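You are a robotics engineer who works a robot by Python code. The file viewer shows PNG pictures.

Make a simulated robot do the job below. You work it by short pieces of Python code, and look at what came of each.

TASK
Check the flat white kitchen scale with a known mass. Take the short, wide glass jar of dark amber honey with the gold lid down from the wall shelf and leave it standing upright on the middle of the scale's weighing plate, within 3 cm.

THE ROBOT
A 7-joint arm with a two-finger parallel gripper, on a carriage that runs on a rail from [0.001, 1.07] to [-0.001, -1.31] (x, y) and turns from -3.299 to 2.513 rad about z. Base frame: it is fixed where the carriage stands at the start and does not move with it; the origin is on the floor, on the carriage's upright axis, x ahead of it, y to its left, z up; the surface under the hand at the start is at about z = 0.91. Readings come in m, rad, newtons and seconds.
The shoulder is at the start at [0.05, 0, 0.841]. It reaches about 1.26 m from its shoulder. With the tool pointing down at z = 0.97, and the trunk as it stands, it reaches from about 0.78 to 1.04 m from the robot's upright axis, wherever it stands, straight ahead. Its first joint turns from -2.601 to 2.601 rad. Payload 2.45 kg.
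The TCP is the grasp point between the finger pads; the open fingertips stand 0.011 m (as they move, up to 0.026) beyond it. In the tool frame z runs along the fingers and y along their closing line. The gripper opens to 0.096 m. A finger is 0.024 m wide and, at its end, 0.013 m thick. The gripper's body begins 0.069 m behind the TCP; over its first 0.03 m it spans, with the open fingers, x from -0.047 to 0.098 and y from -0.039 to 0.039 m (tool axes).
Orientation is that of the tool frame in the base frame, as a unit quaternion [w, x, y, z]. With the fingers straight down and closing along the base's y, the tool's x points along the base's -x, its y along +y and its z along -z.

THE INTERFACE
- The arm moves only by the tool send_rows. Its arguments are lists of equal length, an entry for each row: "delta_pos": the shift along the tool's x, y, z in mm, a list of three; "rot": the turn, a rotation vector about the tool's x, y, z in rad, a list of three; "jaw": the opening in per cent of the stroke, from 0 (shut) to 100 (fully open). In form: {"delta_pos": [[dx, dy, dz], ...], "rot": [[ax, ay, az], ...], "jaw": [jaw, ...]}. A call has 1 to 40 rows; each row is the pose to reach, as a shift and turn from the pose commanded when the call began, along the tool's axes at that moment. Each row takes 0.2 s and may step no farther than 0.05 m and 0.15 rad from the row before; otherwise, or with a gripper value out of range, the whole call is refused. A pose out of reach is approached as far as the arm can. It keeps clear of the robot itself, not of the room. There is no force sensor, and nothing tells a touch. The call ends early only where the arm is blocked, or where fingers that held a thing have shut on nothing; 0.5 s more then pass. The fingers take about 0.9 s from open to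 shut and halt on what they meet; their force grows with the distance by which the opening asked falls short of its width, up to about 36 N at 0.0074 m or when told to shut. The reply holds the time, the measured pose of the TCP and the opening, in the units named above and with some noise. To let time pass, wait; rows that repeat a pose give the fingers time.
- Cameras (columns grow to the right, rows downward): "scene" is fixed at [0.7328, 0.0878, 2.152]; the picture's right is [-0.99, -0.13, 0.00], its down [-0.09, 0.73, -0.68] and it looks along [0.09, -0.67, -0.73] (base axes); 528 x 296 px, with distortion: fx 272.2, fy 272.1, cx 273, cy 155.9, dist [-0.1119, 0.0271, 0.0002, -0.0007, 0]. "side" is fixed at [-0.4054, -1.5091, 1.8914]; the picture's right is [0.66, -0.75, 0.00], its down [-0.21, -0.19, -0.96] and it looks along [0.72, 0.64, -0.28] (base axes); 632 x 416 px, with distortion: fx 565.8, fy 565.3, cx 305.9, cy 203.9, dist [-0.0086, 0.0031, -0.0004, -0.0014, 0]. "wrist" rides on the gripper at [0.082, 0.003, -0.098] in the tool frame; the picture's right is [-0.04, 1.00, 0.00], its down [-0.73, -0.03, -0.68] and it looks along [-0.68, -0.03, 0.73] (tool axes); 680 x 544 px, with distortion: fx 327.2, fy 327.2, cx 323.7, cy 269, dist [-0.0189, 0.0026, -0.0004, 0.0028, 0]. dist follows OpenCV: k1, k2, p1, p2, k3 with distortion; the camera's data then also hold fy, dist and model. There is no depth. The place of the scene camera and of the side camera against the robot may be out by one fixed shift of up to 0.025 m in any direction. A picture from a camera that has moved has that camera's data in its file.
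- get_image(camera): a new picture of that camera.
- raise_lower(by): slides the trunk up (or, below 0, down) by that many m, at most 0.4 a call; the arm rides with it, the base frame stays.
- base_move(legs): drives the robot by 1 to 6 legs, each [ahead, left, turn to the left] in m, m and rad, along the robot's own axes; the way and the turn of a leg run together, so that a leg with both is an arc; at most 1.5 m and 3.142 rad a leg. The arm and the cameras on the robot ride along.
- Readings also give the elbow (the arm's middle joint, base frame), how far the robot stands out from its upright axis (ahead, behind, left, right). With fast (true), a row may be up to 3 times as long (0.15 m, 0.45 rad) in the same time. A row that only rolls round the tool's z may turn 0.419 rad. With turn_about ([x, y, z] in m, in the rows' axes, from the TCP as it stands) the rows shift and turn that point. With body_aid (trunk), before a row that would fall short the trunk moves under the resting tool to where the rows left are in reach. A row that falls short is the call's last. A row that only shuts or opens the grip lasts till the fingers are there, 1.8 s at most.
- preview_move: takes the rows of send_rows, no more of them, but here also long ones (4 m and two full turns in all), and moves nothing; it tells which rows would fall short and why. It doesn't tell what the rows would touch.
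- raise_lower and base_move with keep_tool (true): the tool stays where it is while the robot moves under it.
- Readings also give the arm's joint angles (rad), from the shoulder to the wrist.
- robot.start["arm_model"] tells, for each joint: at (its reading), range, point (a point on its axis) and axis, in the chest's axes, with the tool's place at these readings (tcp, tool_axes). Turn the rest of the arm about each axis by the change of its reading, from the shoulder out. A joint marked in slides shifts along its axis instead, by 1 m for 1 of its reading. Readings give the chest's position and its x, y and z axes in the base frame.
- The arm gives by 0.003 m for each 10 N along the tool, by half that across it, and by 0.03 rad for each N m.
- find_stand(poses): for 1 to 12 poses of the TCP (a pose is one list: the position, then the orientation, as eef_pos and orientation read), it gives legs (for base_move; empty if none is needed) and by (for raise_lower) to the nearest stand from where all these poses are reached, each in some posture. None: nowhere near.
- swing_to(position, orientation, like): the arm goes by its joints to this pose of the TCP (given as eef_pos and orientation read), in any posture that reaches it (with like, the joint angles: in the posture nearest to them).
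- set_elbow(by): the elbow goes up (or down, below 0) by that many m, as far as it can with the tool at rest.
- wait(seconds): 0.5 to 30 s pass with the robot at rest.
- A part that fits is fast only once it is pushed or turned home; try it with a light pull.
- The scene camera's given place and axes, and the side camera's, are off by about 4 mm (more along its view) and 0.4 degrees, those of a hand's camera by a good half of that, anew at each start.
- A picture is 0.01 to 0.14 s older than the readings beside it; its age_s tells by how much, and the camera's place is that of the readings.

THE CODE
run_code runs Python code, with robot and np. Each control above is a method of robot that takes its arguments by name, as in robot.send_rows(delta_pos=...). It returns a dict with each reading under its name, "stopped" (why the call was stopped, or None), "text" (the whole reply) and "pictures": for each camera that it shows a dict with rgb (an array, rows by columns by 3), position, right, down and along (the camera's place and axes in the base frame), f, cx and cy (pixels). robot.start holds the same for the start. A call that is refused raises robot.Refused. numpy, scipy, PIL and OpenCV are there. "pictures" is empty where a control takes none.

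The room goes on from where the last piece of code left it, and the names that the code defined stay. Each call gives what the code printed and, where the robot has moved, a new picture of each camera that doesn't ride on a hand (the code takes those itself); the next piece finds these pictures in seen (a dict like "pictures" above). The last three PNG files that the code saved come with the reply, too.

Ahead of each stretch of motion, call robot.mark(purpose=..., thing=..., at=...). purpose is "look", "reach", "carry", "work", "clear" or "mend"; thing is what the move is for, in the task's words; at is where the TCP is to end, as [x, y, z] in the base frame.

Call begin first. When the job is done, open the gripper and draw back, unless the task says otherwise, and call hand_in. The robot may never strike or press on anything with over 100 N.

Request:
begin()

```text
The code runs in /workdir/runs/start0.
time: 0.0
eef_pos: [0.6975, -0.5923, 0.9987]
orientation: [0.0, 0.0, 1.0, 0.0]
grip_width: 0.0961
joint angles: [0.742, 1.976, 0.246, 0.246, 0.0, -1.976, -0.742]
elbow: [0.6296, -0.5307, 1.1778]
trunk travel left (down, up): [-0.346, 0.364]
robot x, y, heading: [-0.0002, -0.0022, -0.001]
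stands out: [0.749, 0.219, 1.28, 1.521]
chest position: [0.0014, 0.0003, 0.8412]
chest axes: [[1.0, 0.0, 0.0], [0.0, 1.0, 0.0], [0.0, 0.0, 1.0]]
at 0 s; pictures: scene, side
```

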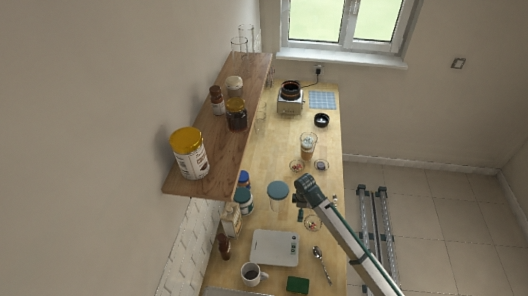

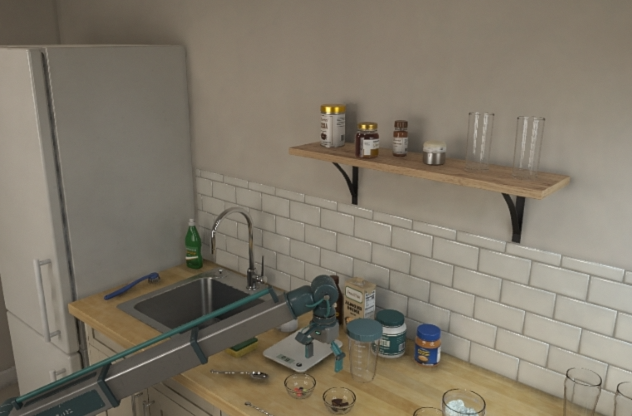

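```python
import numpy as np, cv2
from PIL import Image
st=robot.start
for k,v in st.items():
    if k not in('pictures',): print(k, v)
for c,p in st['pictures'].items():
    print(c,{k:v for k,v in p.items() if k!='rgb'})
def crop(img,box,s,name):
    im=Image.fromarray(np.asarray(img).astype(np.uint8)).crop(box)
    im=im.resize((im.width*s,im.height*s),Image.BICUBIC); im.save(name)
w=robot.get_image(camera='wrist')
print(w['text'])
pw=w['pictures']['wrist'];print({k:v for k,v in pw.items() if k!='rgb'})
Image.fromarray(pw['rgb']).save('w0.png')
crop(st['pictures']['scene']['rgb'],(150,20,370,296),4,'sc.png')
crop(st['pictures']['side']['rgb'],(230,80,490,416),3,'si.png')
```

```text
stopped None
text time: 0.0
eef_pos: [0.6975, -0.5923, 0.9987]
orientation: [0.0, 0.0, 1.0, 0.0]
grip_width: 0.0961
joint angles: [0.742, 1.976, 0.246, 0.246, 0.0, -1.976, -0.742]
elbow: [0.6296, -0.5307, 1.1778]
trunk travel left (down, up): [-0.346, 0.364]
robot x, y, heading: [-0.0002, -0.0022, -0.001]
stands out: [0.749, 0.219, 1.28, 1.521]
chest position: [0.0014, 0.0003, 0.8412]
chest axes: [[1.0, 0.0, 0.0], [0.0, 1.0, 0.0], [0.0, 0.0, 1.0]]
time 0.0
eef_pos [0.6975, -0.5923, 0.9987]
orientation [0.0, 0.0, 1.0, 0.0]
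grip_width 0.0961
joint angles [0.742, 1.976, 0.246, 0.246, 0.0, -1.976, -0.742]
elbow [0.6296, -0.5307, 1.1778]
trunk travel left (down, up) [-0.346, 0.364]
robot x, y, heading [-0.0002, -0.0022, -0.001]
stands out [0.749, 0.219, 1.28, 1.521]
chest position [0.0014, 0.0003, 0.8412]
chest axes [[1.0, 0.0, 0.0], [0.0, 1.0, 0.0], [0.0, 0.0, 1.0]]
arm_model {'at': [0.74089, 1.97554, 0.24644, 0.24644, -0.00035, -1.97484, -0.74124], 'range': [[-2.56563, 2.56563], [0.66323, 2.40855], [0.0, 0.29671], [0.0, 0.29671], [-2.86234, 2.86234], [-2.00713, 2.00713], [-3.00197, 3.00197]], 'point': [[0.05, 0.0, -0.13], [0.05, 0.0, 0.0], [0.4478, -0.3639, 0.2309], [0.6285, -0.5292, 0.3359], [0.6285, -0.5292, 0.3359], [0.6963, -0.5913, 0.3752], [0.6964, -0.5913, 0.3102]], 'axis': [[0.0, 0.0, -1.0], [-0.675, -0.7378, 0.0], [0.6782, -0.6205, 0.3937], [0.6782, -0.6205, 0.3937], [0.6782, -0.6205, 0.3937], [-0.6751, -0.7377, 0.0003], [0.0002, -0.0006, -1.0]], 'slides': [False, False, True, True, False, False, False], 'tcp': [0.6964, -0.5914, 0.1586], 'tool_axes': [[-1.0, -0.0001, -0.0002], [-0.0001, 1.0, -0.0006], [0.0002, -0.0006, -1.0]]}
scene {'position': array([0.7328, 0.0878, 2.152 ]), 'right': array([-0.9918, -0.1277,  0.    ]), 'down': array([-0.0937,  0.7279, -0.6793]), 'along': array([ 0.0867, -0.6737, -0.7339]), 'f': 272.2, 'cx': 273.0, 'cy': 155.9, 'fy': 272.1, 'dist': array([-0.1119,  0.0271,  0.0002, -0.0007,  0.    ]), 'model': 'radial', 'age_s': 0.051}
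wrist {'position': array([ 0.6145, -0.5885,  1.0975]), 'right': array([ 0.0399,  0.9992, -0.002 ]), 'down': array([ 0.7333, -0.0279,  0.6793]), 'along': array([ 0.6787, -0.0286, -0.7339]), 'f': 327.2, 'cx': 323.7, 'cy': 269.0, 'fy': 327.2, 'dist': array([-0.0189,  0.0026, -0.0004,  0.0028,  0.    ]), 'model': 'radial', 'age_s': 0.021}
side {'position': array([-0.4054, -1.5091,  1.8914]), 'right': array([ 0.6628, -0.7488,  0.    ]), 'down': array([-0.211 , -0.1868, -0.9595]), 'along': array([ 0.7185,  0.6359, -0.2818]), 'f': 565.8, 'cx': 305.9, 'cy': 203.9, 'fy': 565.3, 'dist': array([-0.0086,  0.0031, -0.0004, -0.0014,  0.    ]), 'model': 'radial', 'age_s': 0.038}
taken
{'position': array([ 0.6145, -0.5885,  1.0975]), 'right': array([ 0.0399,  0.9992, -0.002 ]), 'down': array([ 0.7333, -0.0279,  0.6793]), 'along': array([ 0.6787, -0.0286, -0.7339]), 'f': 327.2, 'cx': 323.7, 'cy': 269.0, 'fy': 327.2, 'dist': array([-0.0189,  0.0026, -0.0004,  0.0028,  0.    ]), 'model': 'radial', 'age_s': 0.021}
at 0 s; pictures: w0.png, sc.png, si.png
```

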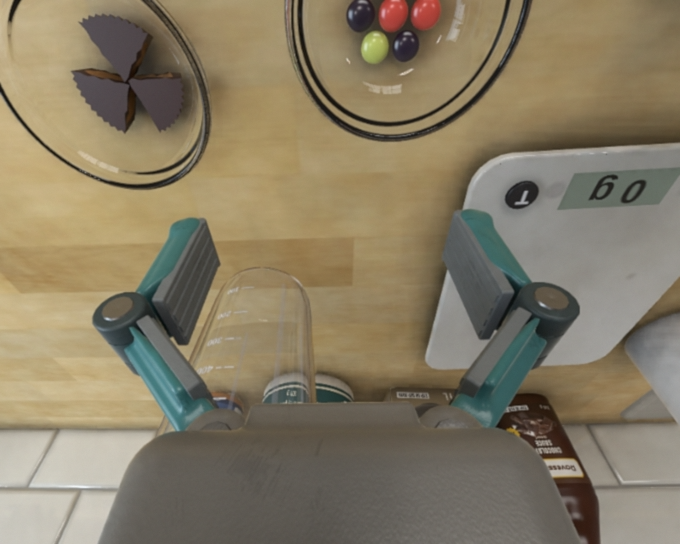

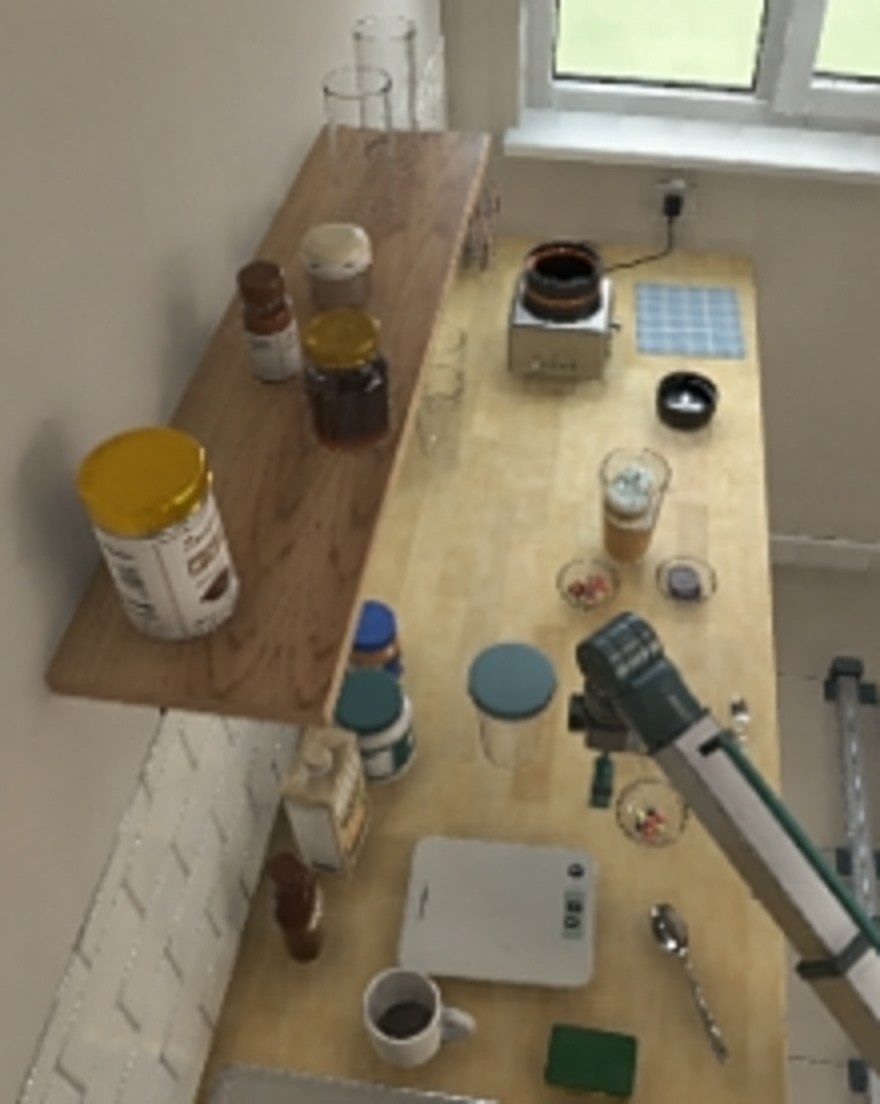

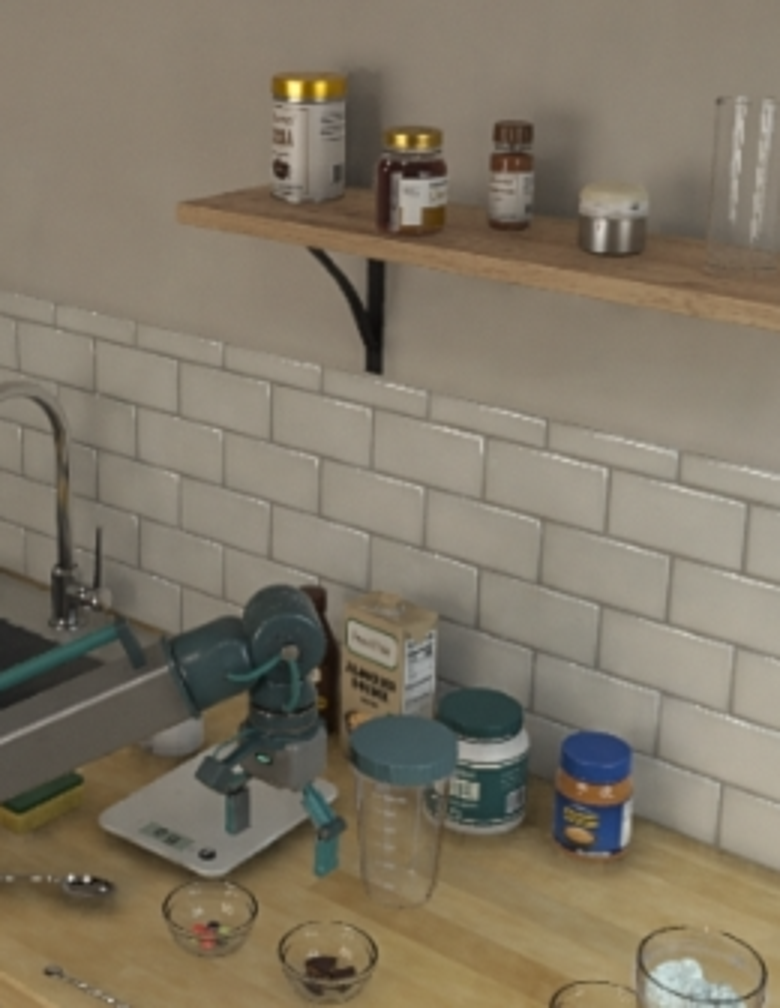

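```python
def K(p): return np.array([[p['f'],0,p['cx']],[0,p.get('fy',p['f']),p['cy']],[0,0,1.]])
def Rm(p): return np.array([p['right'],p['down'],p['along']])
def ray(p,uv):
    n=cv2.undistortPoints(np.array([[uv]],float),K(p),np.array(p['dist'],float))[0,0]
    d=Rm(p).T@np.array([n[0],n[1],1.]);return np.array(p['position']),d/np.linalg.norm(d)
def proj(p,X):
    X=np.atleast_2d(np.array(X,float));c=(X-np.array(p['position']))@Rm(p).T
    return cv2.projectPoints(c,np.zeros(3),np.zeros(3),K(p),np.array(p['dist'],float))[0][:,0]
def tri(*obs):
    A=np.zeros((3,3));b=np.zeros(3);rs=[ray(p,uv) for p,uv in obs]
    for o,d in rs:
        M=np.eye(3)-np.outer(d,d);A+=M;b+=M@o
    X=np.linalg.solve(A,b)
    return X,[np.linalg.norm(np.cross(X-o,d)) for o,d in rs]
def onz(p,uv,z):
    o,d=ray(p,uv);return o+d*(z-o[2])/d[2]
def avg(cam,n=8):
    ps=[robot.get_image(camera=cam)['pictures'][cam] for _ in range(n)]
    p=dict(ps[-1]);p['rgb']=np.mean([q['rgb'].astype(float) for q in ps],0).round().astype(np.uint8);return p
from PIL import ImageDraw
def zoom(p,box,s,name,pts=None,step=10,gain=1.0):
    im=Image.fromarray(np.clip(p['rgb']*gain,0,255).astype(np.uint8)).crop(box);im=im.resize((im.width*s,im.height*s),Image.BICUBIC)
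    d=ImageDraw.Draw(im)
    for u in range((box[0]//step+1)*step,box[2],step):
        x=(u-box[0]+.5)*s;d.line([x,0,x,8],fill='cyan');d.text((x+2,8),str(u),fill='cyan')
    for v in range((box[1]//step+1)*step,box[3],step):
        y=(v-box[1]+.5)*s;d.line([0,y,8,y],fill='cyan');d.text((10,y-4),str(v),fill='cyan')
    if pts is not None:
        for u,v in pts:
            x=(u-box[0]+.5)*s;y=(v-box[1]+.5)*s;d.ellipse([x-1.5,y-1.5,x+1.5,y+1.5],fill='lime')
    im.save(name)
SC=avg('scene');SI=avg('side')
zoom(SC,(200,70,265,145),14,'a.png',gain=1.3)
zoom(SI,(340,110,420,175),12,'b.png',gain=1.3)
zoom(SC,(235,215,315,290),12,'c.png')
```

```text
at 0 s; pictures: a.png, b.png, c.png
```

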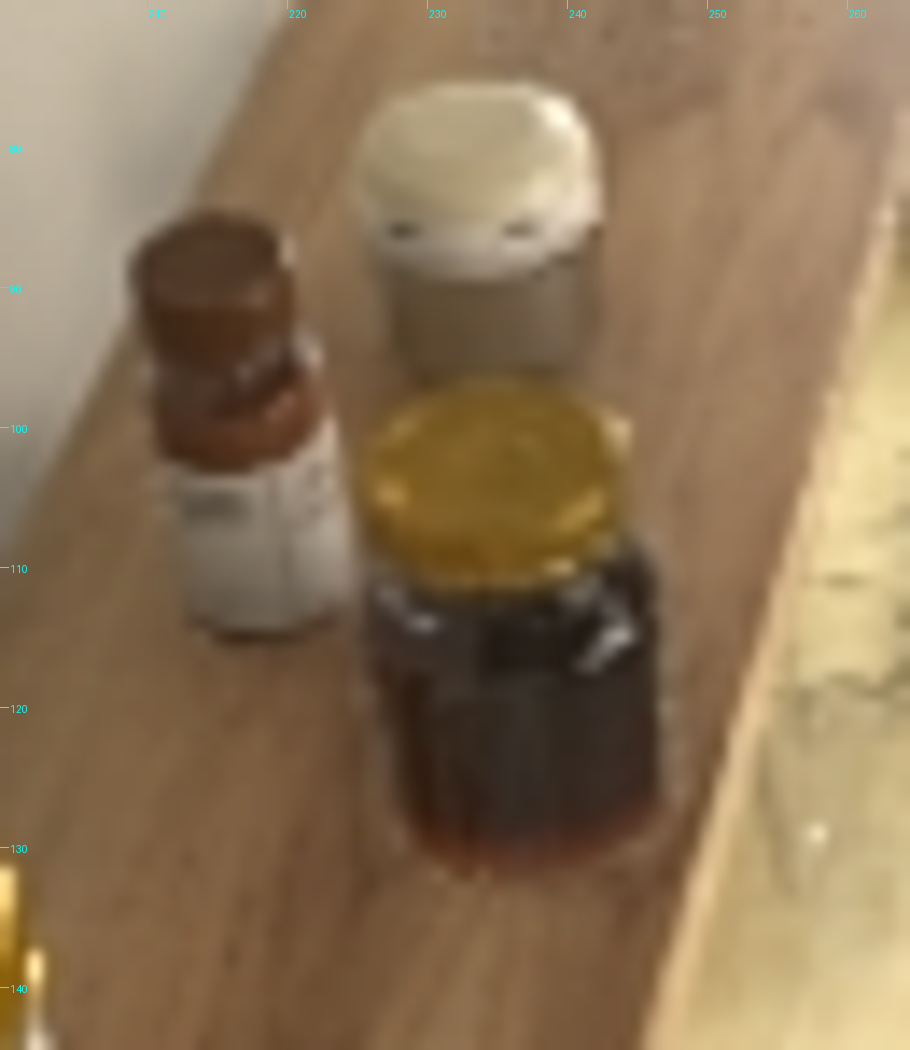

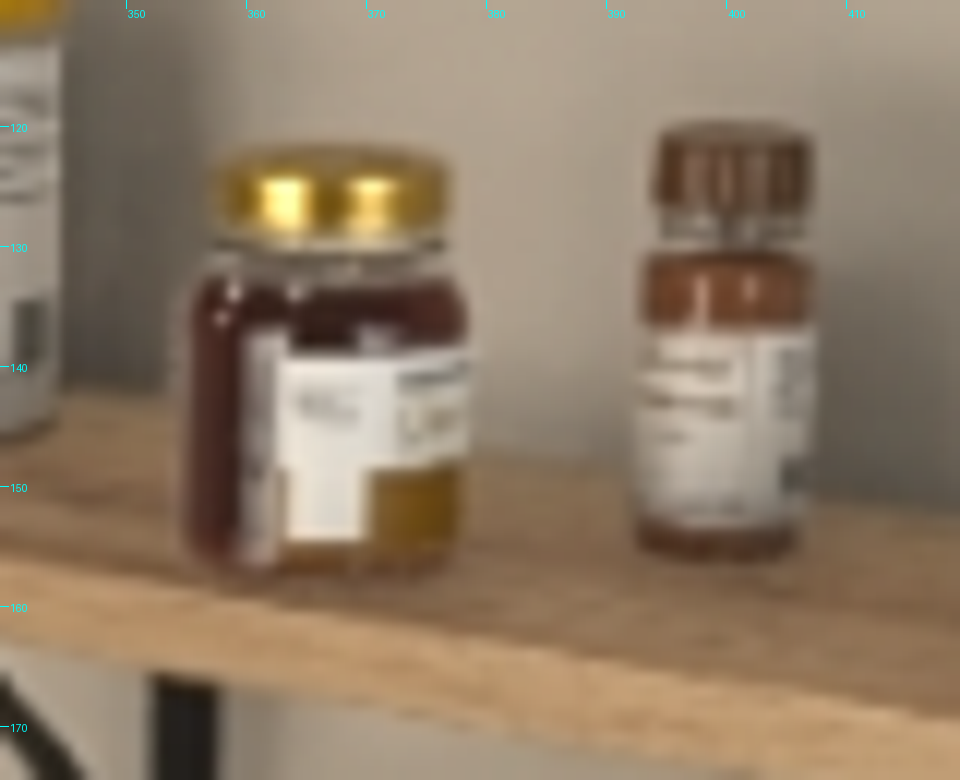

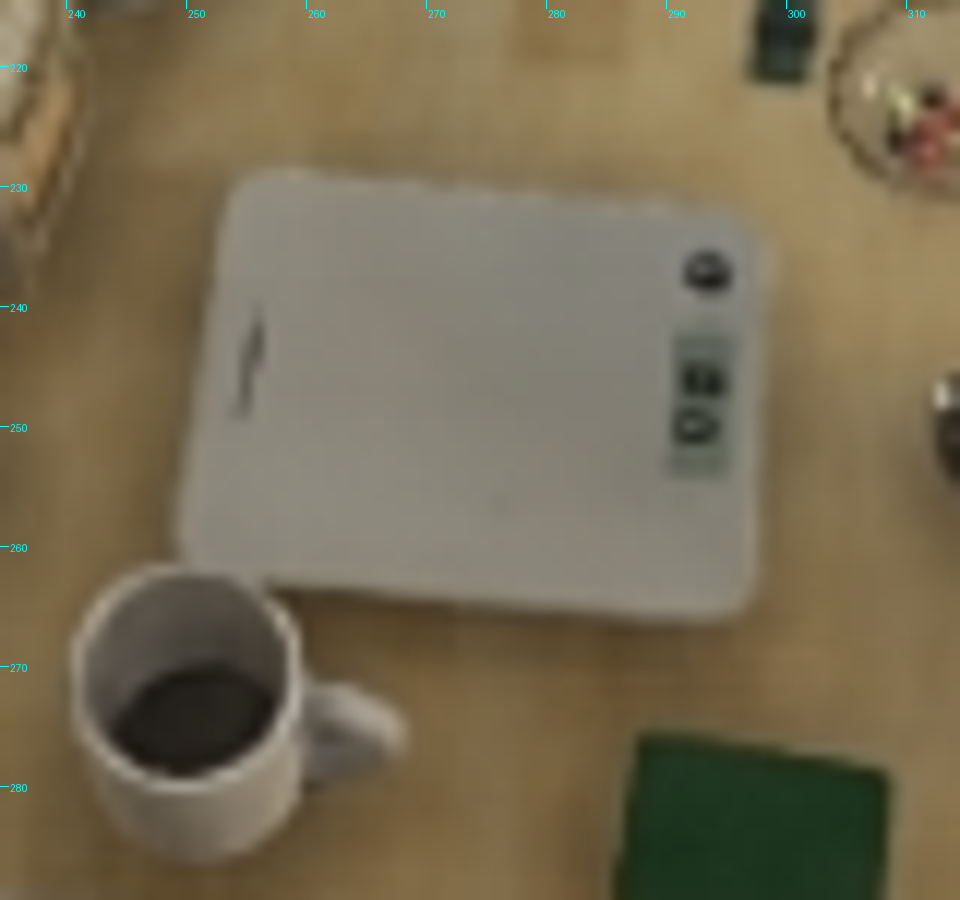

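```python
W0=avg('wrist',4)
tcp=np.array(st['eef_pos'])
tips=[tcp+[0,.048+.0065,-.011],tcp+[0,-.048-.0065,-.011],tcp,np.array([0.6963, -0.5913, 0.3752])+[0.0014,0.0003,0.8412]]
zoom(SI,(255,265,385,385),8,'a.png',pts=proj(SI,tips),gain=1.4)
zoom(SC,(260,165,340,240),12,'b.png',pts=proj(SC,tips),gain=1.4)
zoom(W0,(400,120,680,400),4,'c.png',step=20)
print('lid top',tri((SC,(234.8,102.6)),(SI,(367.4,123.3))))
```

```text
lid top (array([ 0.93196197, -0.5648571 ,  1.65817577]), [np.float64(0.0034728490345714933), np.float64(0.003472849034571815)])
at 0 s; pictures: a.png, b.png, c.png
```

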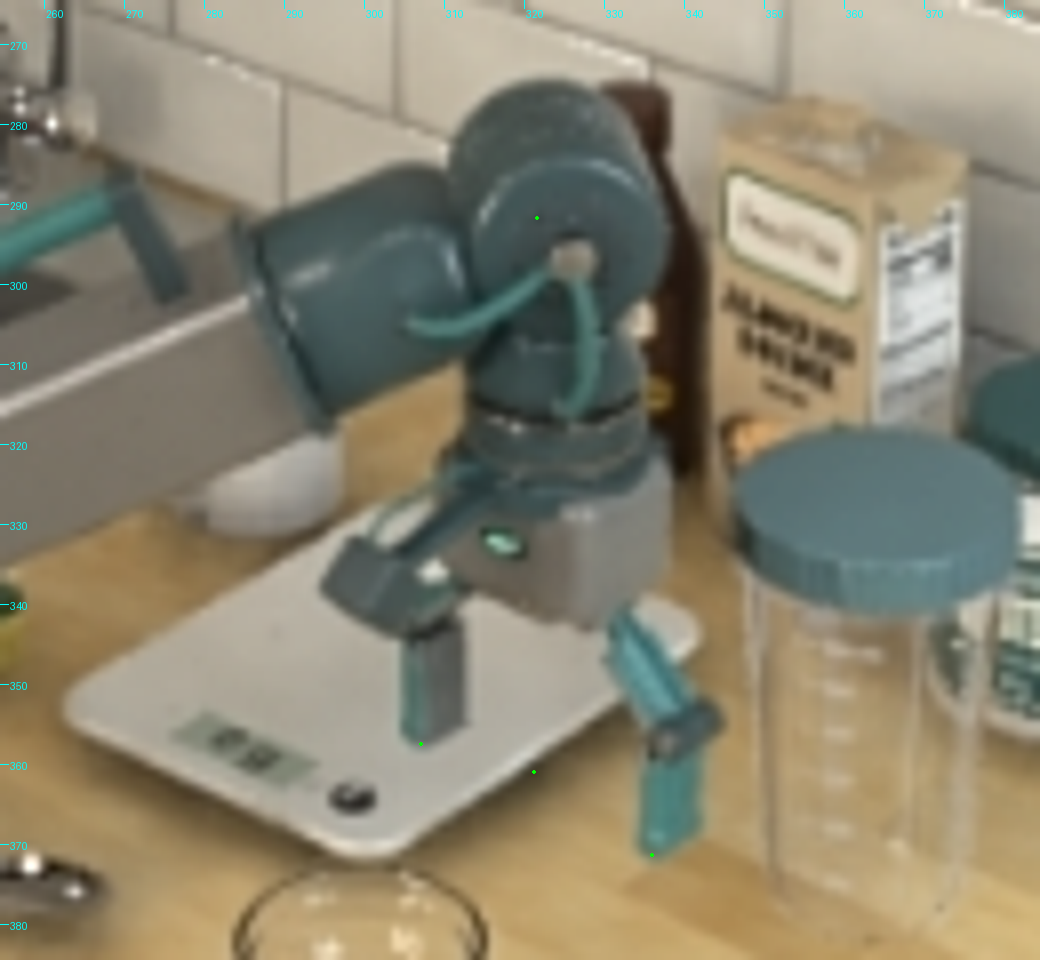

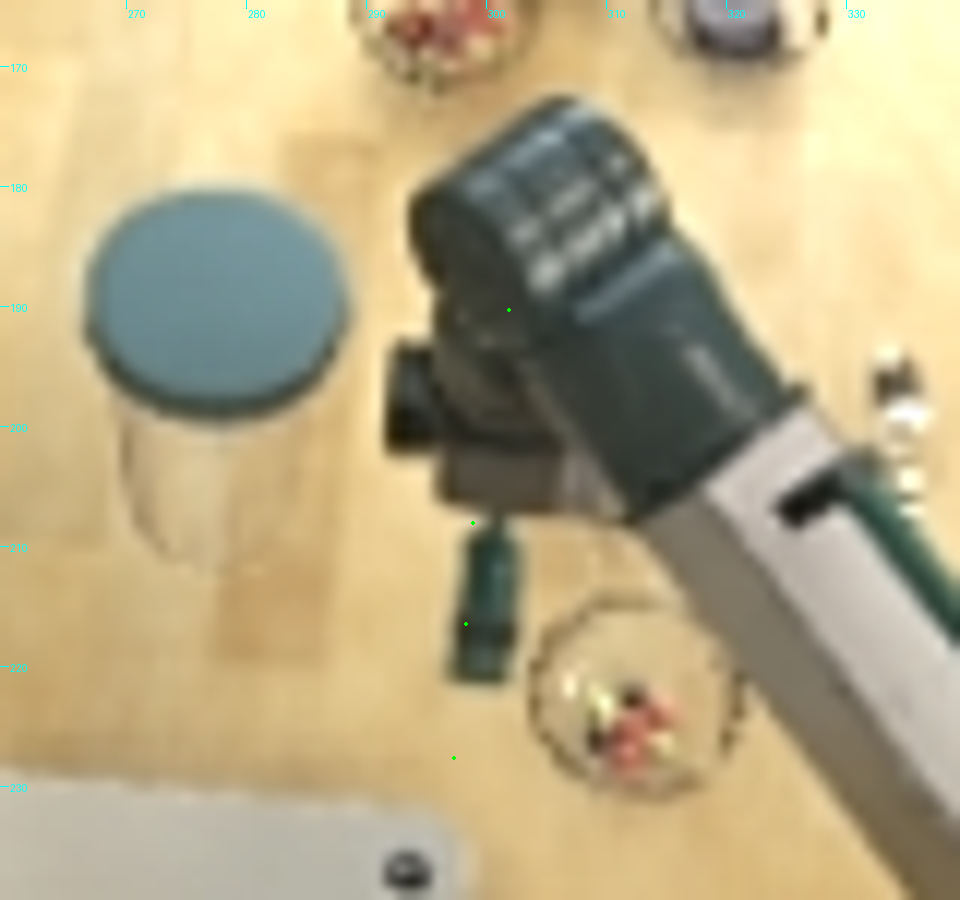

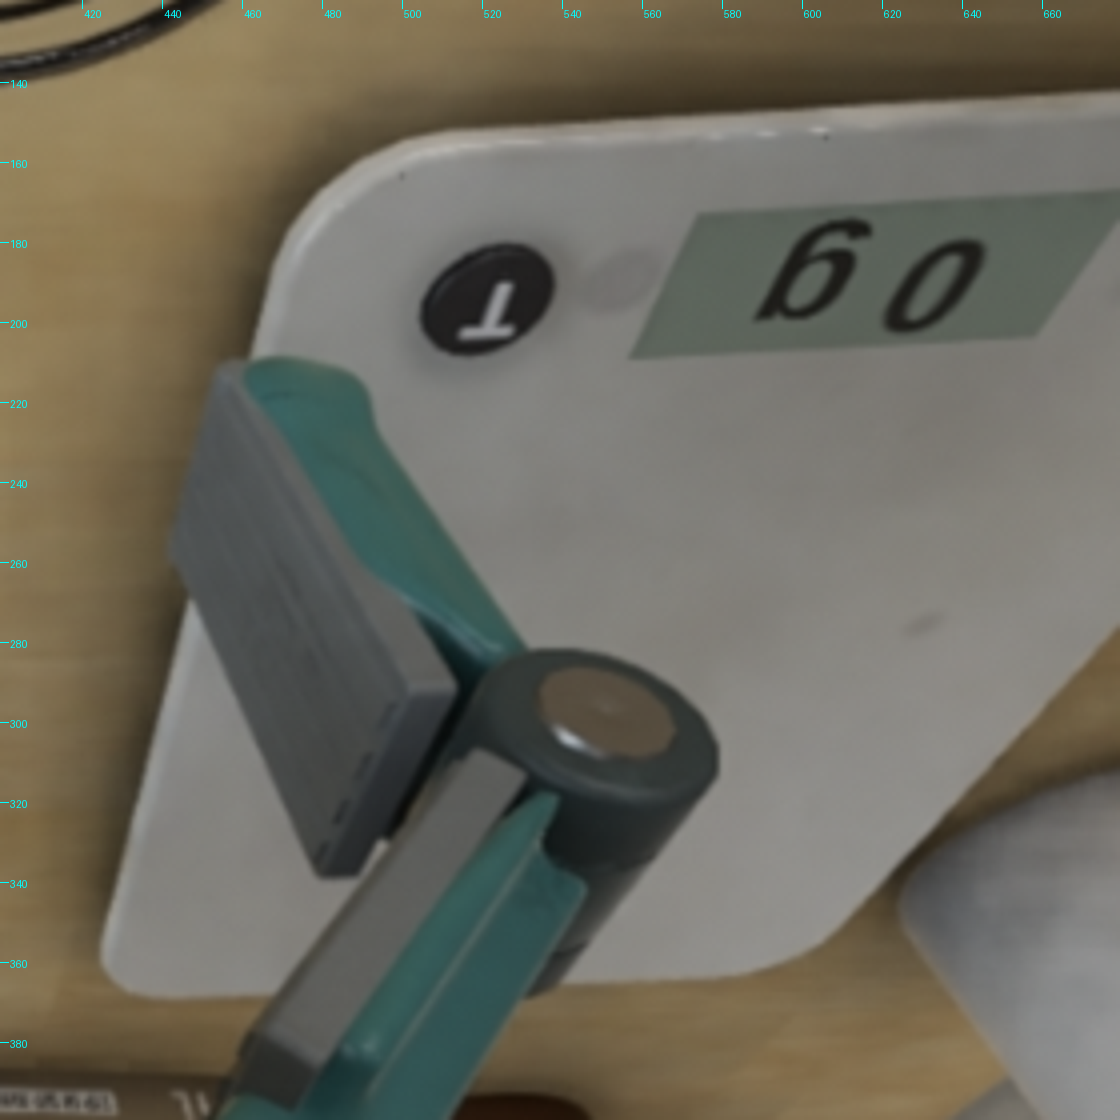

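```python
from scipy.optimize import least_squares
from scipy.spatial.transform import Rotation as Ro
def adj(p,dt,dr):
    q=dict(p);R=Ro.from_rotvec(dr).as_matrix();q['position']=np.array(p['position'])+dt
    for k in('right','down','along'):q[k]=R@np.array(p[k])
    return q
known=[('si',tips[0],(308.7,356.3),.7),('si',tips[1],(338.3,369.8),.7),('sc',tips[0]+[0,.005,0],(299.2,221.2),.7),('si',tips[3],(324,290.5),1.5),('sc',tips[3],(304.3,183.3),1.5)]
free=[{'w':(521.3,194.3),'sc':(293.4,237.2),'si':(298.4,364)},
{'w':(573.8,172.8),'sc':(295.7,242.2),'si':(288.7,363.2)},
{'w':(556.8,209),'sc':(290.5,242),'si':(294,360)},
{'w':(658.5,203.3),'sc':(289.7,254.1),'si':(280,353)},
{'w':(630.5,275.3),'sc':(276.2,256),'si':(288.7,343.3)},
{'sc':(234.8,102.6),'si':(367.4,123.3)},
{'sc':(214.3,88.3),'si':(400.8,120.8)},
{'w':(374.5,47.5),'sc':(309.3,222.9)}]
def cams(x):
    return {'sc':adj(SC,x[0:3]+x[3:6],x[6:9]),'si':adj(SI,x[0:3]+x[9:12],x[12:15]),'w':adj(W0,x[15:18],x[18:21])}
def res(x):
    c=cams(x);r=[x[0:3]/.015,x[3:6]/.003,x[6:9]/.005,x[9:12]/.003,x[12:15]/.005,x[15:18]/.002,x[18:21]/.003]
    for k,X,uv,s in known:r.append((proj(c[k],X)[0]-uv)/s)
    for i,f in enumerate(free):
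        for k,uv in f.items():r.append((proj(c[k],x[21+3*i:24+3*i])[0]-uv)/.5)
    return np.concatenate(r)
c0={'sc':SC,'si':SI,'w':W0}
x0=np.concatenate([np.zeros(21)]+[tri(*[(c0[k],uv) for k,uv in f.items()])[0] for f in free])
s=least_squares(res,x0);np.set_printoptions(precision=4,suppress=True)
print(s.cost);print(s.x.reshape(-1,3));C=cams(s.x)
zoom(SI,(280,95,440,215),7,'a.png',gain=1.3)
zoom(SC,(155,115,255,210),10,'b.png',gain=1.3)
zoom(SI,(460,100,590,250),7,'c.png',gain=1.3)
```

```text
5.1767511186749715
[[ 0.0069  0.0218 -0.0128]
 [-0.0001  0.0014 -0.0002]
 [ 0.006   0.0013 -0.0005]
 [ 0.0004 -0.0006 -0.0003]
 [-0.0026 -0.0002 -0.003 ]
 [ 0.0001 -0.0006 -0.0003]
 [-0.0002 -0.0001 -0.0001]
 [ 0.7163 -0.4786  0.928 ]
 [ 0.7041 -0.4534  0.927 ]
 [ 0.7281 -0.4521  0.9264]
 [ 0.7259 -0.3927  0.927 ]
 [ 0.7859 -0.375   0.928 ]
 [ 0.9412 -0.546   1.6398]
 [ 1.0227 -0.607   1.6446]
 [ 0.642  -0.5677  0.9202]]
at 0 s; pictures: a.png, b.png, c.png
```

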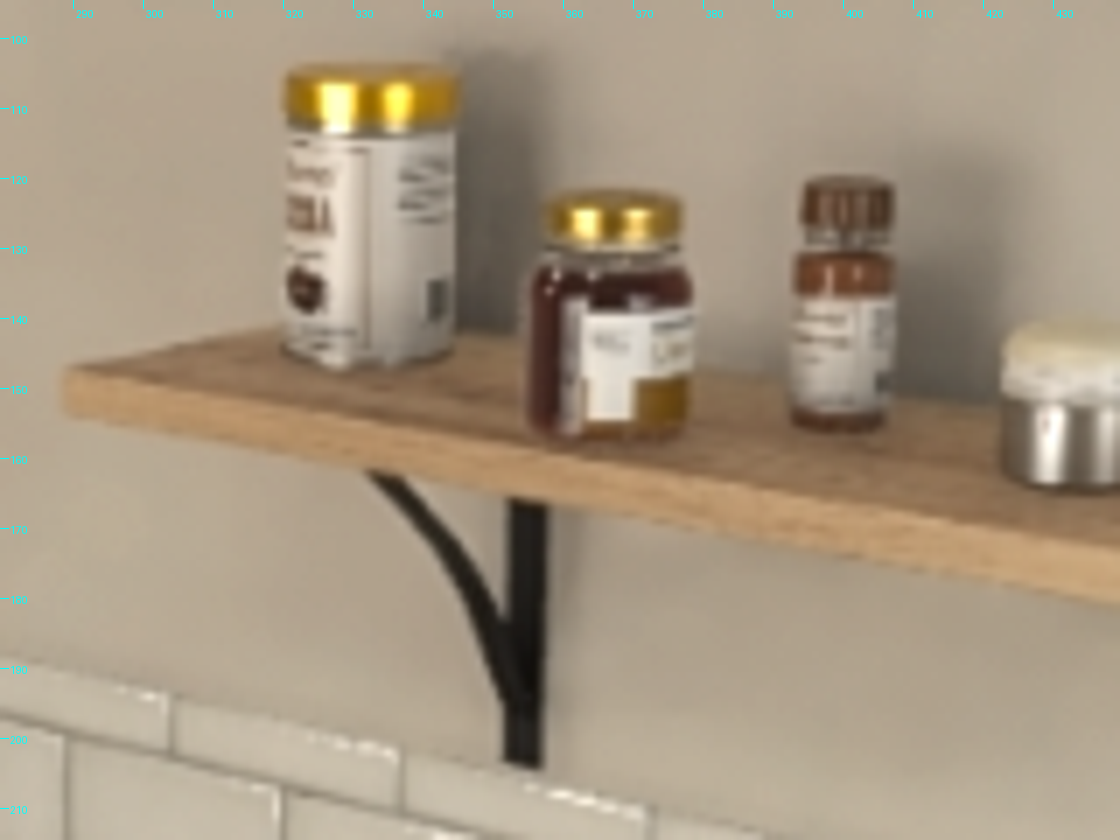

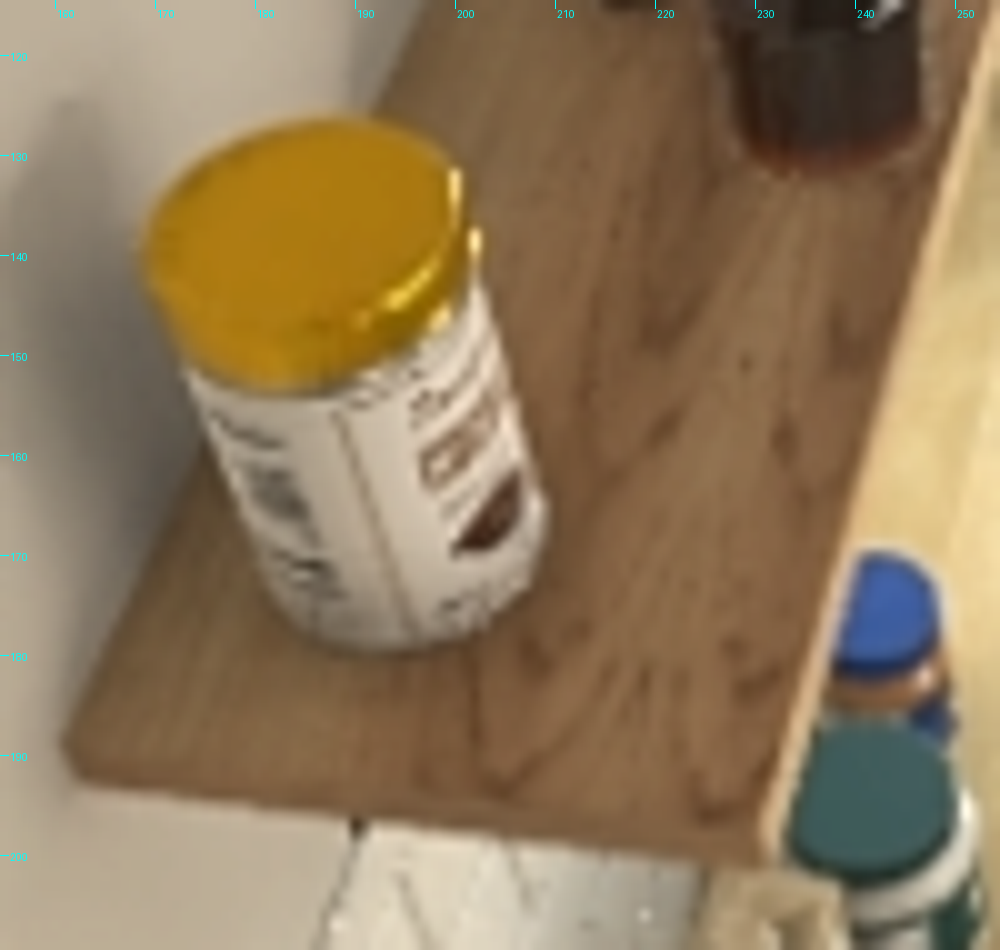

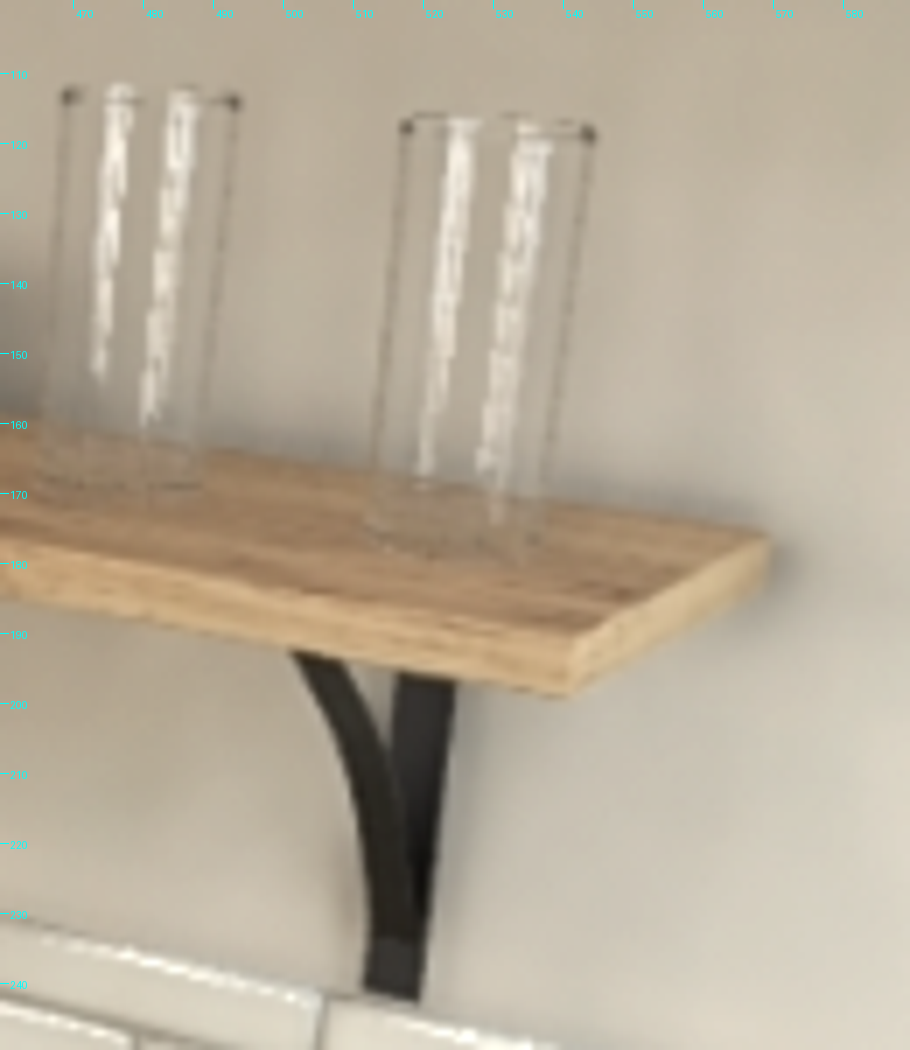

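```python
sc,si,w0=C['sc'],C['si'],C['w']
print('shelf corner L',tri((sc,(230.3,196.8)),(si,(288.5,147.2))))
print('shelf corner R',tri((sc,(271.5,53)),(si,(540.5,190.3))))
print('shelf back R',tri((sc,(231,51.5)),(si,(569.5,176))))
print('cocoa top',tri((sc,(184.6,136.8)),(si,(332.4,105.3))))
print('shaker top',tri((sc,(277.5,189)),(si,(364,326.3))))
print('milk top',tri((sc,(230,209)),(si,(359,279))))
print('sauce top',tri((sc,(221.5,237)),(si,(333.5,275.5))))
zs=0.927
cs=[onz(sc,uv,zs) for uv in[(253.3,228),(299.3,232.2),(297.5,266.7),(248.2,262.6)]]
print(np.array(cs),np.mean(cs,0))
print([onz(w0,uv,zs) for uv in[(520,153),(660,146),(467,190),(428,345),(450,368),(560,364),(620,340),(678,278)]])
print('mug', onz(sc,(250,271),1.0))
# jar overlay
J=np.array([0.9412,-0.546])
def circ(c,r,z,n=24):
    a=np.linspace(0,2*np.pi,n,endpoint=False);return np.c_[c[0]+r*np.cos(a),c[1]+r*np.sin(a),np.full(n,z)]
P=np.vstack([circ(J,.029,1.64),circ(J,.035,1.542),circ(J,.035,1.605)])
zoom(sc,(200,70,265,145),14,'a.png',gain=1.3,pts=proj(sc,P))
zoom(si,(340,110,420,175),12,'b.png',gain=1.3,pts=proj(si,P))
```

```text
shelf corner L (array([ 0.9013, -0.2722,  1.5412]), [np.float64(0.0002414029360625291), np.float64(0.00024140293606213575)])
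shelf corner R (array([ 0.8968, -1.0675,  1.5438]), [np.float64(0.001396304055315052), np.float64(0.0013963040553154867)])
shelf back R (array([ 1.0909, -1.0704,  1.5411]), [np.float64(0.000744390446568239), np.float64(0.0007443904465685412)])
cocoa top (array([ 1.0236, -0.3508,  1.6696]), [np.float64(0.00040349950594610514), np.float64(0.0004034995059463025)])
shaker top (array([ 0.8151, -0.6454,  1.075 ]), [np.float64(0.0012438398685808661), np.float64(0.0012438398685810474)])
milk top (array([ 1.0057, -0.4861,  1.1127]), [np.float64(0.0017191405939178484), np.float64(0.0017191405939178232)])
sauce top (array([ 1.0191, -0.3661,  1.085 ]), [np.float64(0.0037439685698061028), np.float64(0.0037439685698062992)])
[[ 0.9146 -0.5021  0.927 ]
 [ 0.6899 -0.508   0.927 ]
 [ 0.6862 -0.338   0.927 ]
 [ 0.9076 -0.3286  0.927 ]] [ 0.7996 -0.4192  0.927 ]
[array([ 0.6915, -0.4877,  0.927 ]), array([ 0.6901, -0.4148,  0.927 ]), array([ 0.7129, -0.5104,  0.927 ]), array([ 0.8691, -0.5055,  0.927 ]), array([ 0.9098, -0.4768,  0.927 ]), array([ 0.9071, -0.371 ,  0.927 ]), array([ 0.8688, -0.3349,  0.927 ]), array([ 0.791 , -0.3368,  0.927 ])]
mug [ 0.8836 -0.2678  1.    ]
at 0 s; pictures: a.png, b.png
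```

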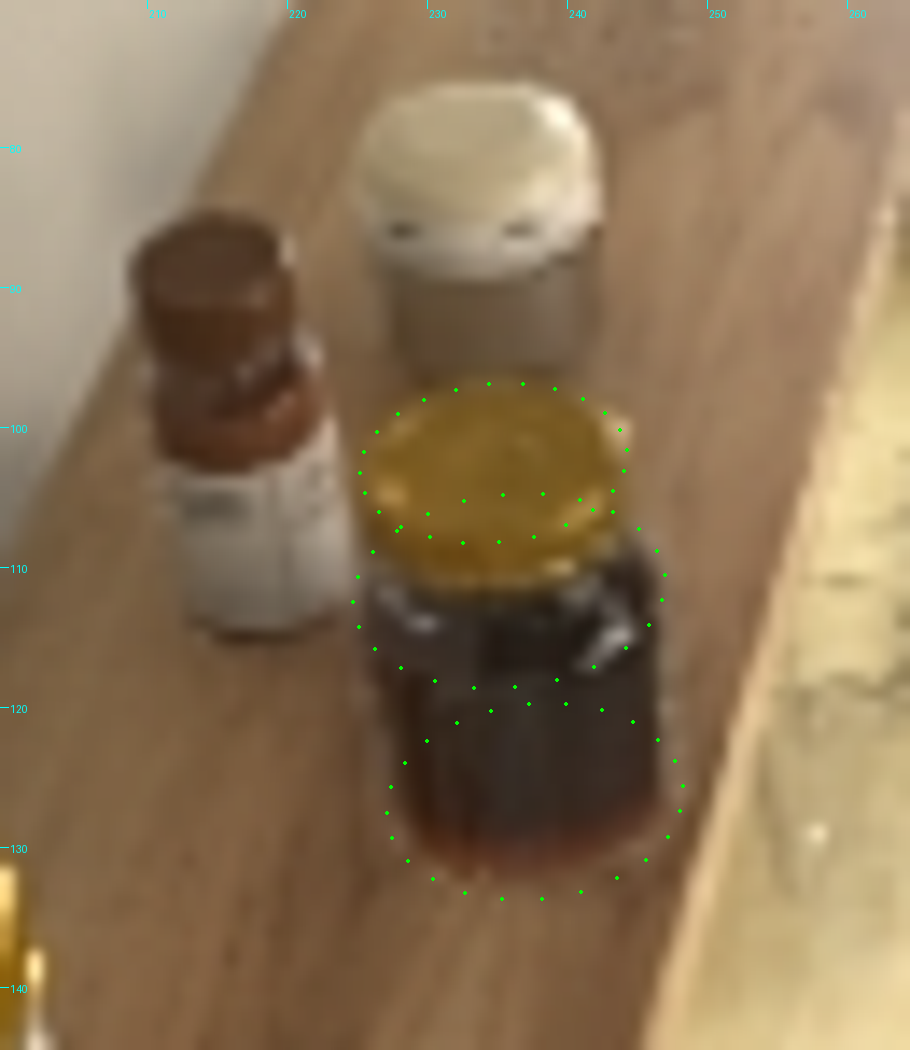

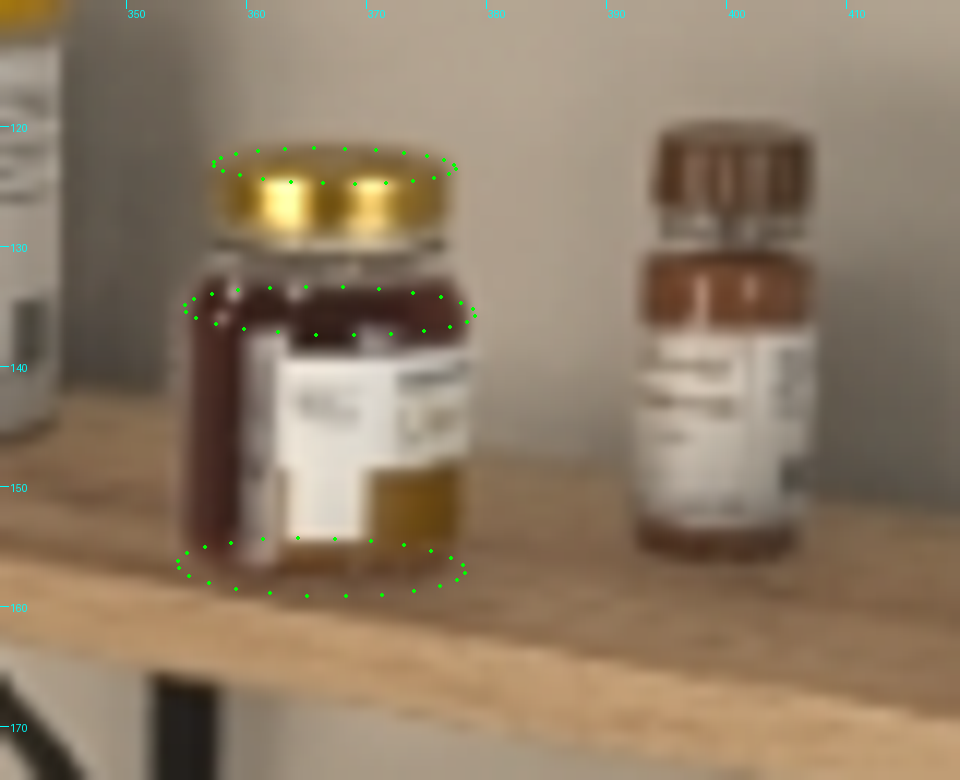

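```python
AM=st['arm_model']
def fk(q,chest):
    p=np.array(AM['tcp']);R=np.array(AM['tool_axes']).T
    for i in range(6,-1,-1):
        d=q[i]-AM['at'][i];a=np.array(AM['axis'][i]);a/=np.linalg.norm(a);o=np.array(AM['point'][i])
        if AM['slides'][i]:p=p+a*d
        else:
            M=Ro.from_rotvec(a*d).as_matrix();p=o+M@(p-o);R=M@R
    return p+chest,Ro.from_matrix(R)
def ex(v):return np.array([v[0],v[1],v[2],v[2],v[3],v[4],v[5]])
def ik(p,R,q0,chest):
    def f(v):
        a,b=fk(ex(v),chest);return np.r_[a-p,(b*R.inv()).as_rotvec()*.3]
    return ex(least_squares(f,np.array(q0)[[0,1,2,4,5,6]]).x)
def ori(head,pitch):
    h,t=np.radians([head,pitch]);z=np.array([np.cos(h)*np.cos(t),np.sin(h)*np.cos(t),-np.sin(t)])
    x=np.array([np.cos(h)*np.sin(t),np.sin(h)*np.sin(t),np.cos(t)]);return Ro.from_matrix(np.c_[x,np.cross(z,x),z])
def Q(o):return Ro.from_quat([o[1],o[2],o[3],o[0]])
def rows(p0,R0,ps,Rs,jaw):
    return dict(delta_pos=[(R0.inv().apply(p-p0)*1000).tolist() for p in ps],rot=[(R0.inv()*R).as_rotvec().tolist() for R in Rs],jaw=list(np.broadcast_to(jaw,len(ps)).astype(float)))
RG=ori(-5,25);zt=RG.apply([0,0,1])
G=np.array([0.941,-0.546,1.585]);PRE=G-0.11*zt
PL=np.array([0.806,-0.42,0.927+0.043])
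ch=np.array(st['chest position'])+[0,0,.33]
q=np.array([.7,2,.25,.25,.5,-1,2.5])
for n,p in[('pre',PRE),('g',G),('lift',G+[0,0,.025]),('out',[.79,-.53,1.61]),('mid',[.79,-.45,1.3]),('pl',PL),('back',PL-.12*zt+[0,0,.04])]:
    q=ik(np.array(p),RG,q,ch);print(n,q)
    if n=='pre':qpre=q
qs=np.array(st['joint angles'])
for t in np.linspace(0,1,11):
    p,R=fk(qs+(qpre-qs)*t,ch);print(p,R.apply([0,0,1]),p+R.apply([.1,0,-.098]))
```

```text
pre [ 0.719   2.1803  0.2519  0.2519  0.6104 -1.2049  2.5963]
g [ 0.6515  2.0956  0.2742  0.2742  0.5741 -1.1028  2.5963]
lift [ 0.6515  2.1168  0.2806  0.2806  0.5685 -1.1207  2.6091]
out [ 0.7572  2.1881  0.2281  0.2281  0.6401 -1.2294  2.5741]
mid [ 0.6734  1.8779  0.1343  0.1343  0.6714 -0.9373  2.4283]
pl [ 0.6249  1.4129  0.1189  0.1189  1.0048 -0.5823  1.9742]
back [ 0.7181  1.539   0.0693  0.0693  0.9296 -0.7304  2.0577]
[ 0.6964 -0.591   1.3299] [-0.0001  0.0001 -1.    ] [ 0.5964 -0.591   1.4279]
[ 0.7166 -0.5898  1.3495] [ 0.1102 -0.0224 -0.9937] [ 0.6112 -0.5573  1.4357]
[ 0.7365 -0.5875  1.3718] [ 0.2204 -0.0408 -0.9746] [ 0.6359 -0.5257  1.447 ]
[ 0.7557 -0.5841  1.3967] [ 0.3287 -0.0554 -0.9428] [ 0.6683 -0.4988  1.4652]
[ 0.7738 -0.5797  1.4242] [ 0.4333 -0.0663 -0.8988] [ 0.7047 -0.4789  1.4925]
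[ 0.7905 -0.5744  1.454 ] [ 0.5327 -0.0739 -0.8431] [ 0.7408 -0.4674  1.5295]
[ 0.8054 -0.5682  1.4861] [ 0.6253 -0.0786 -0.7764] [ 0.7719 -0.4653  1.5749]
[ 0.8182 -0.5612  1.5201] [ 0.7097 -0.0809 -0.6998] [ 0.7942 -0.4723  1.6255]
[ 0.8286 -0.5537  1.5559] [ 0.7848 -0.0813 -0.6145] [ 0.8055 -0.4875  1.6771]
[ 0.8365 -0.5457  1.5931] [ 0.8494 -0.0805 -0.5216] [ 0.8053 -0.5087  1.7245]
[ 0.8417 -0.5373  1.6315] [ 0.9029 -0.079  -0.4226] [ 0.7953 -0.5333  1.7635]
at 0 s; pictures: none, as the robot has not moved
```

```python
def ease(n):
    t=np.arange(1,n+1)/n;return 0.5*t+0.5*(3*t**2-2*t**3)
robot.mark(purpose='reach',thing='honey jar',at=PRE.tolist())
r=robot.raise_lower(by=0.33);print(r['text'])
p0=np.array(r['eef_pos']);R0=Q(r['orientation']);qs=np.array(r['joint angles']);ch=np.array(r['chest position'])
qs=ik(p0,R0,qs,ch);qpre=ik(PRE,RG,qpre,ch)
ps=[];Rs=[]
for t in ease(29):
    p,R=fk(qs+(qpre-qs)*t,ch);ps.append(p+[-.025*np.sin(np.pi*t),0,0]);Rs.append(R)
print(max((a.inv()*b).magnitude() for a,b in zip([R0]+Rs,Rs)))
rw=rows(p0,R0,ps,Rs,100);print(np.linalg.norm(rw['rot'],axis=1))
pv=robot.preview_move(**rw);print(pv['text'])
```

```text
time: 4.6
eef_pos: [0.6969, -0.5915, 1.3298]
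orientation: [0.0, 0.0, 1.0, 0.0]
grip_width: 0.0961
joint angles: [0.74, 1.977, 0.246, 0.246, 0.0, -1.976, -0.74]
elbow: [0.6303, -0.5296, 1.5078]
trunk travel left (down, up): [-0.676, 0.034]
robot x, y, heading: [-0.0002, -0.0022, -0.001]
stands out: [0.749, 0.219, 1.28, 1.521]
chest position: [-0.0009, 0.0002, 1.1697]
chest axes: [[1.0, 0.0, 0.0], [0.0, 1.0, 0.0], [0.0, 0.0, 1.0]]
0.14847902127688223
[0.0622 0.1355 0.219  0.312  0.4137 0.5233 0.64   0.7629 0.8913 1.0242
 1.1606 1.2998 1.4408 1.5825 1.7242 1.8649 2.0036 2.1394 2.2714 2.3987
 2.5206 2.6362 2.7448 2.8457 2.9383 3.0221 3.0964 3.1223 3.068 ]
would fall short: row 28 (row 28: joint 3, 4 at its end (1 is at the shoulder); short by 0.009 m and 5.201 rad; another posture of the arm reaches the last pose; with body_aid the robot looks for a place from which the rows are in reach)
at 5 s; pictures: scene, side
```

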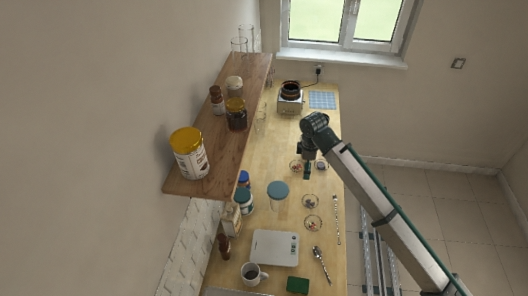

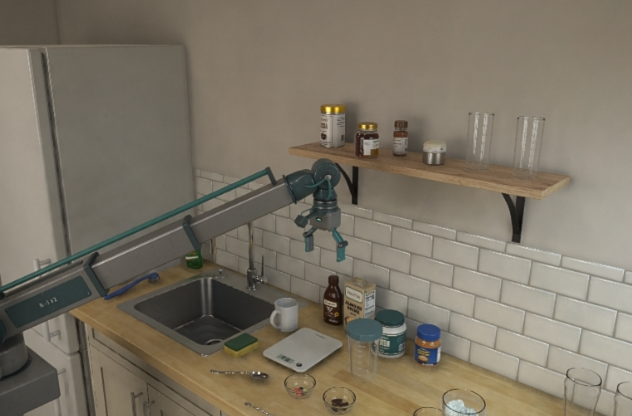

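```python
def rows(p0,R0,ps,Rs,jaw):
    rv=[];last=np.zeros(3)
    for R in Rs:
        v=(R0.inv()*R).as_rotvec();n=np.linalg.norm(v)
        if n>1:
            u=v*(n-2*np.pi)/n
            if np.linalg.norm(u-last)<np.linalg.norm(v-last):v=u
        rv.append(v.tolist());last=v
    return dict(delta_pos=[(R0.inv().apply(p-p0)*1000).tolist() for p in ps],rot=rv,jaw=[float(j) for j in np.broadcast_to(jaw,len(ps))])
ps=[];Rs=[]
for t in ease(30):
    p,R=fk(qs+(qpre-qs)*t,ch);ps.append(p+[-.025*np.sin(np.pi*t),0,0]);Rs.append(R)
W1=avg('wrist',4);Image.fromarray(W1['rgb']).save('w1.png')
rw=rows(p0,R0,ps,Rs,100);print(np.linalg.norm(np.diff(rw['rot'],axis=0),axis=1).max())
pv=robot.preview_move(**rw);print(pv)
```

```text
0.14605977963202318
{'stopped': None, 'text': 'every row is in reach', 'every row is in reach': '', 'pictures': {}}
at 5 s; pictures: scene, side, w1.png
```

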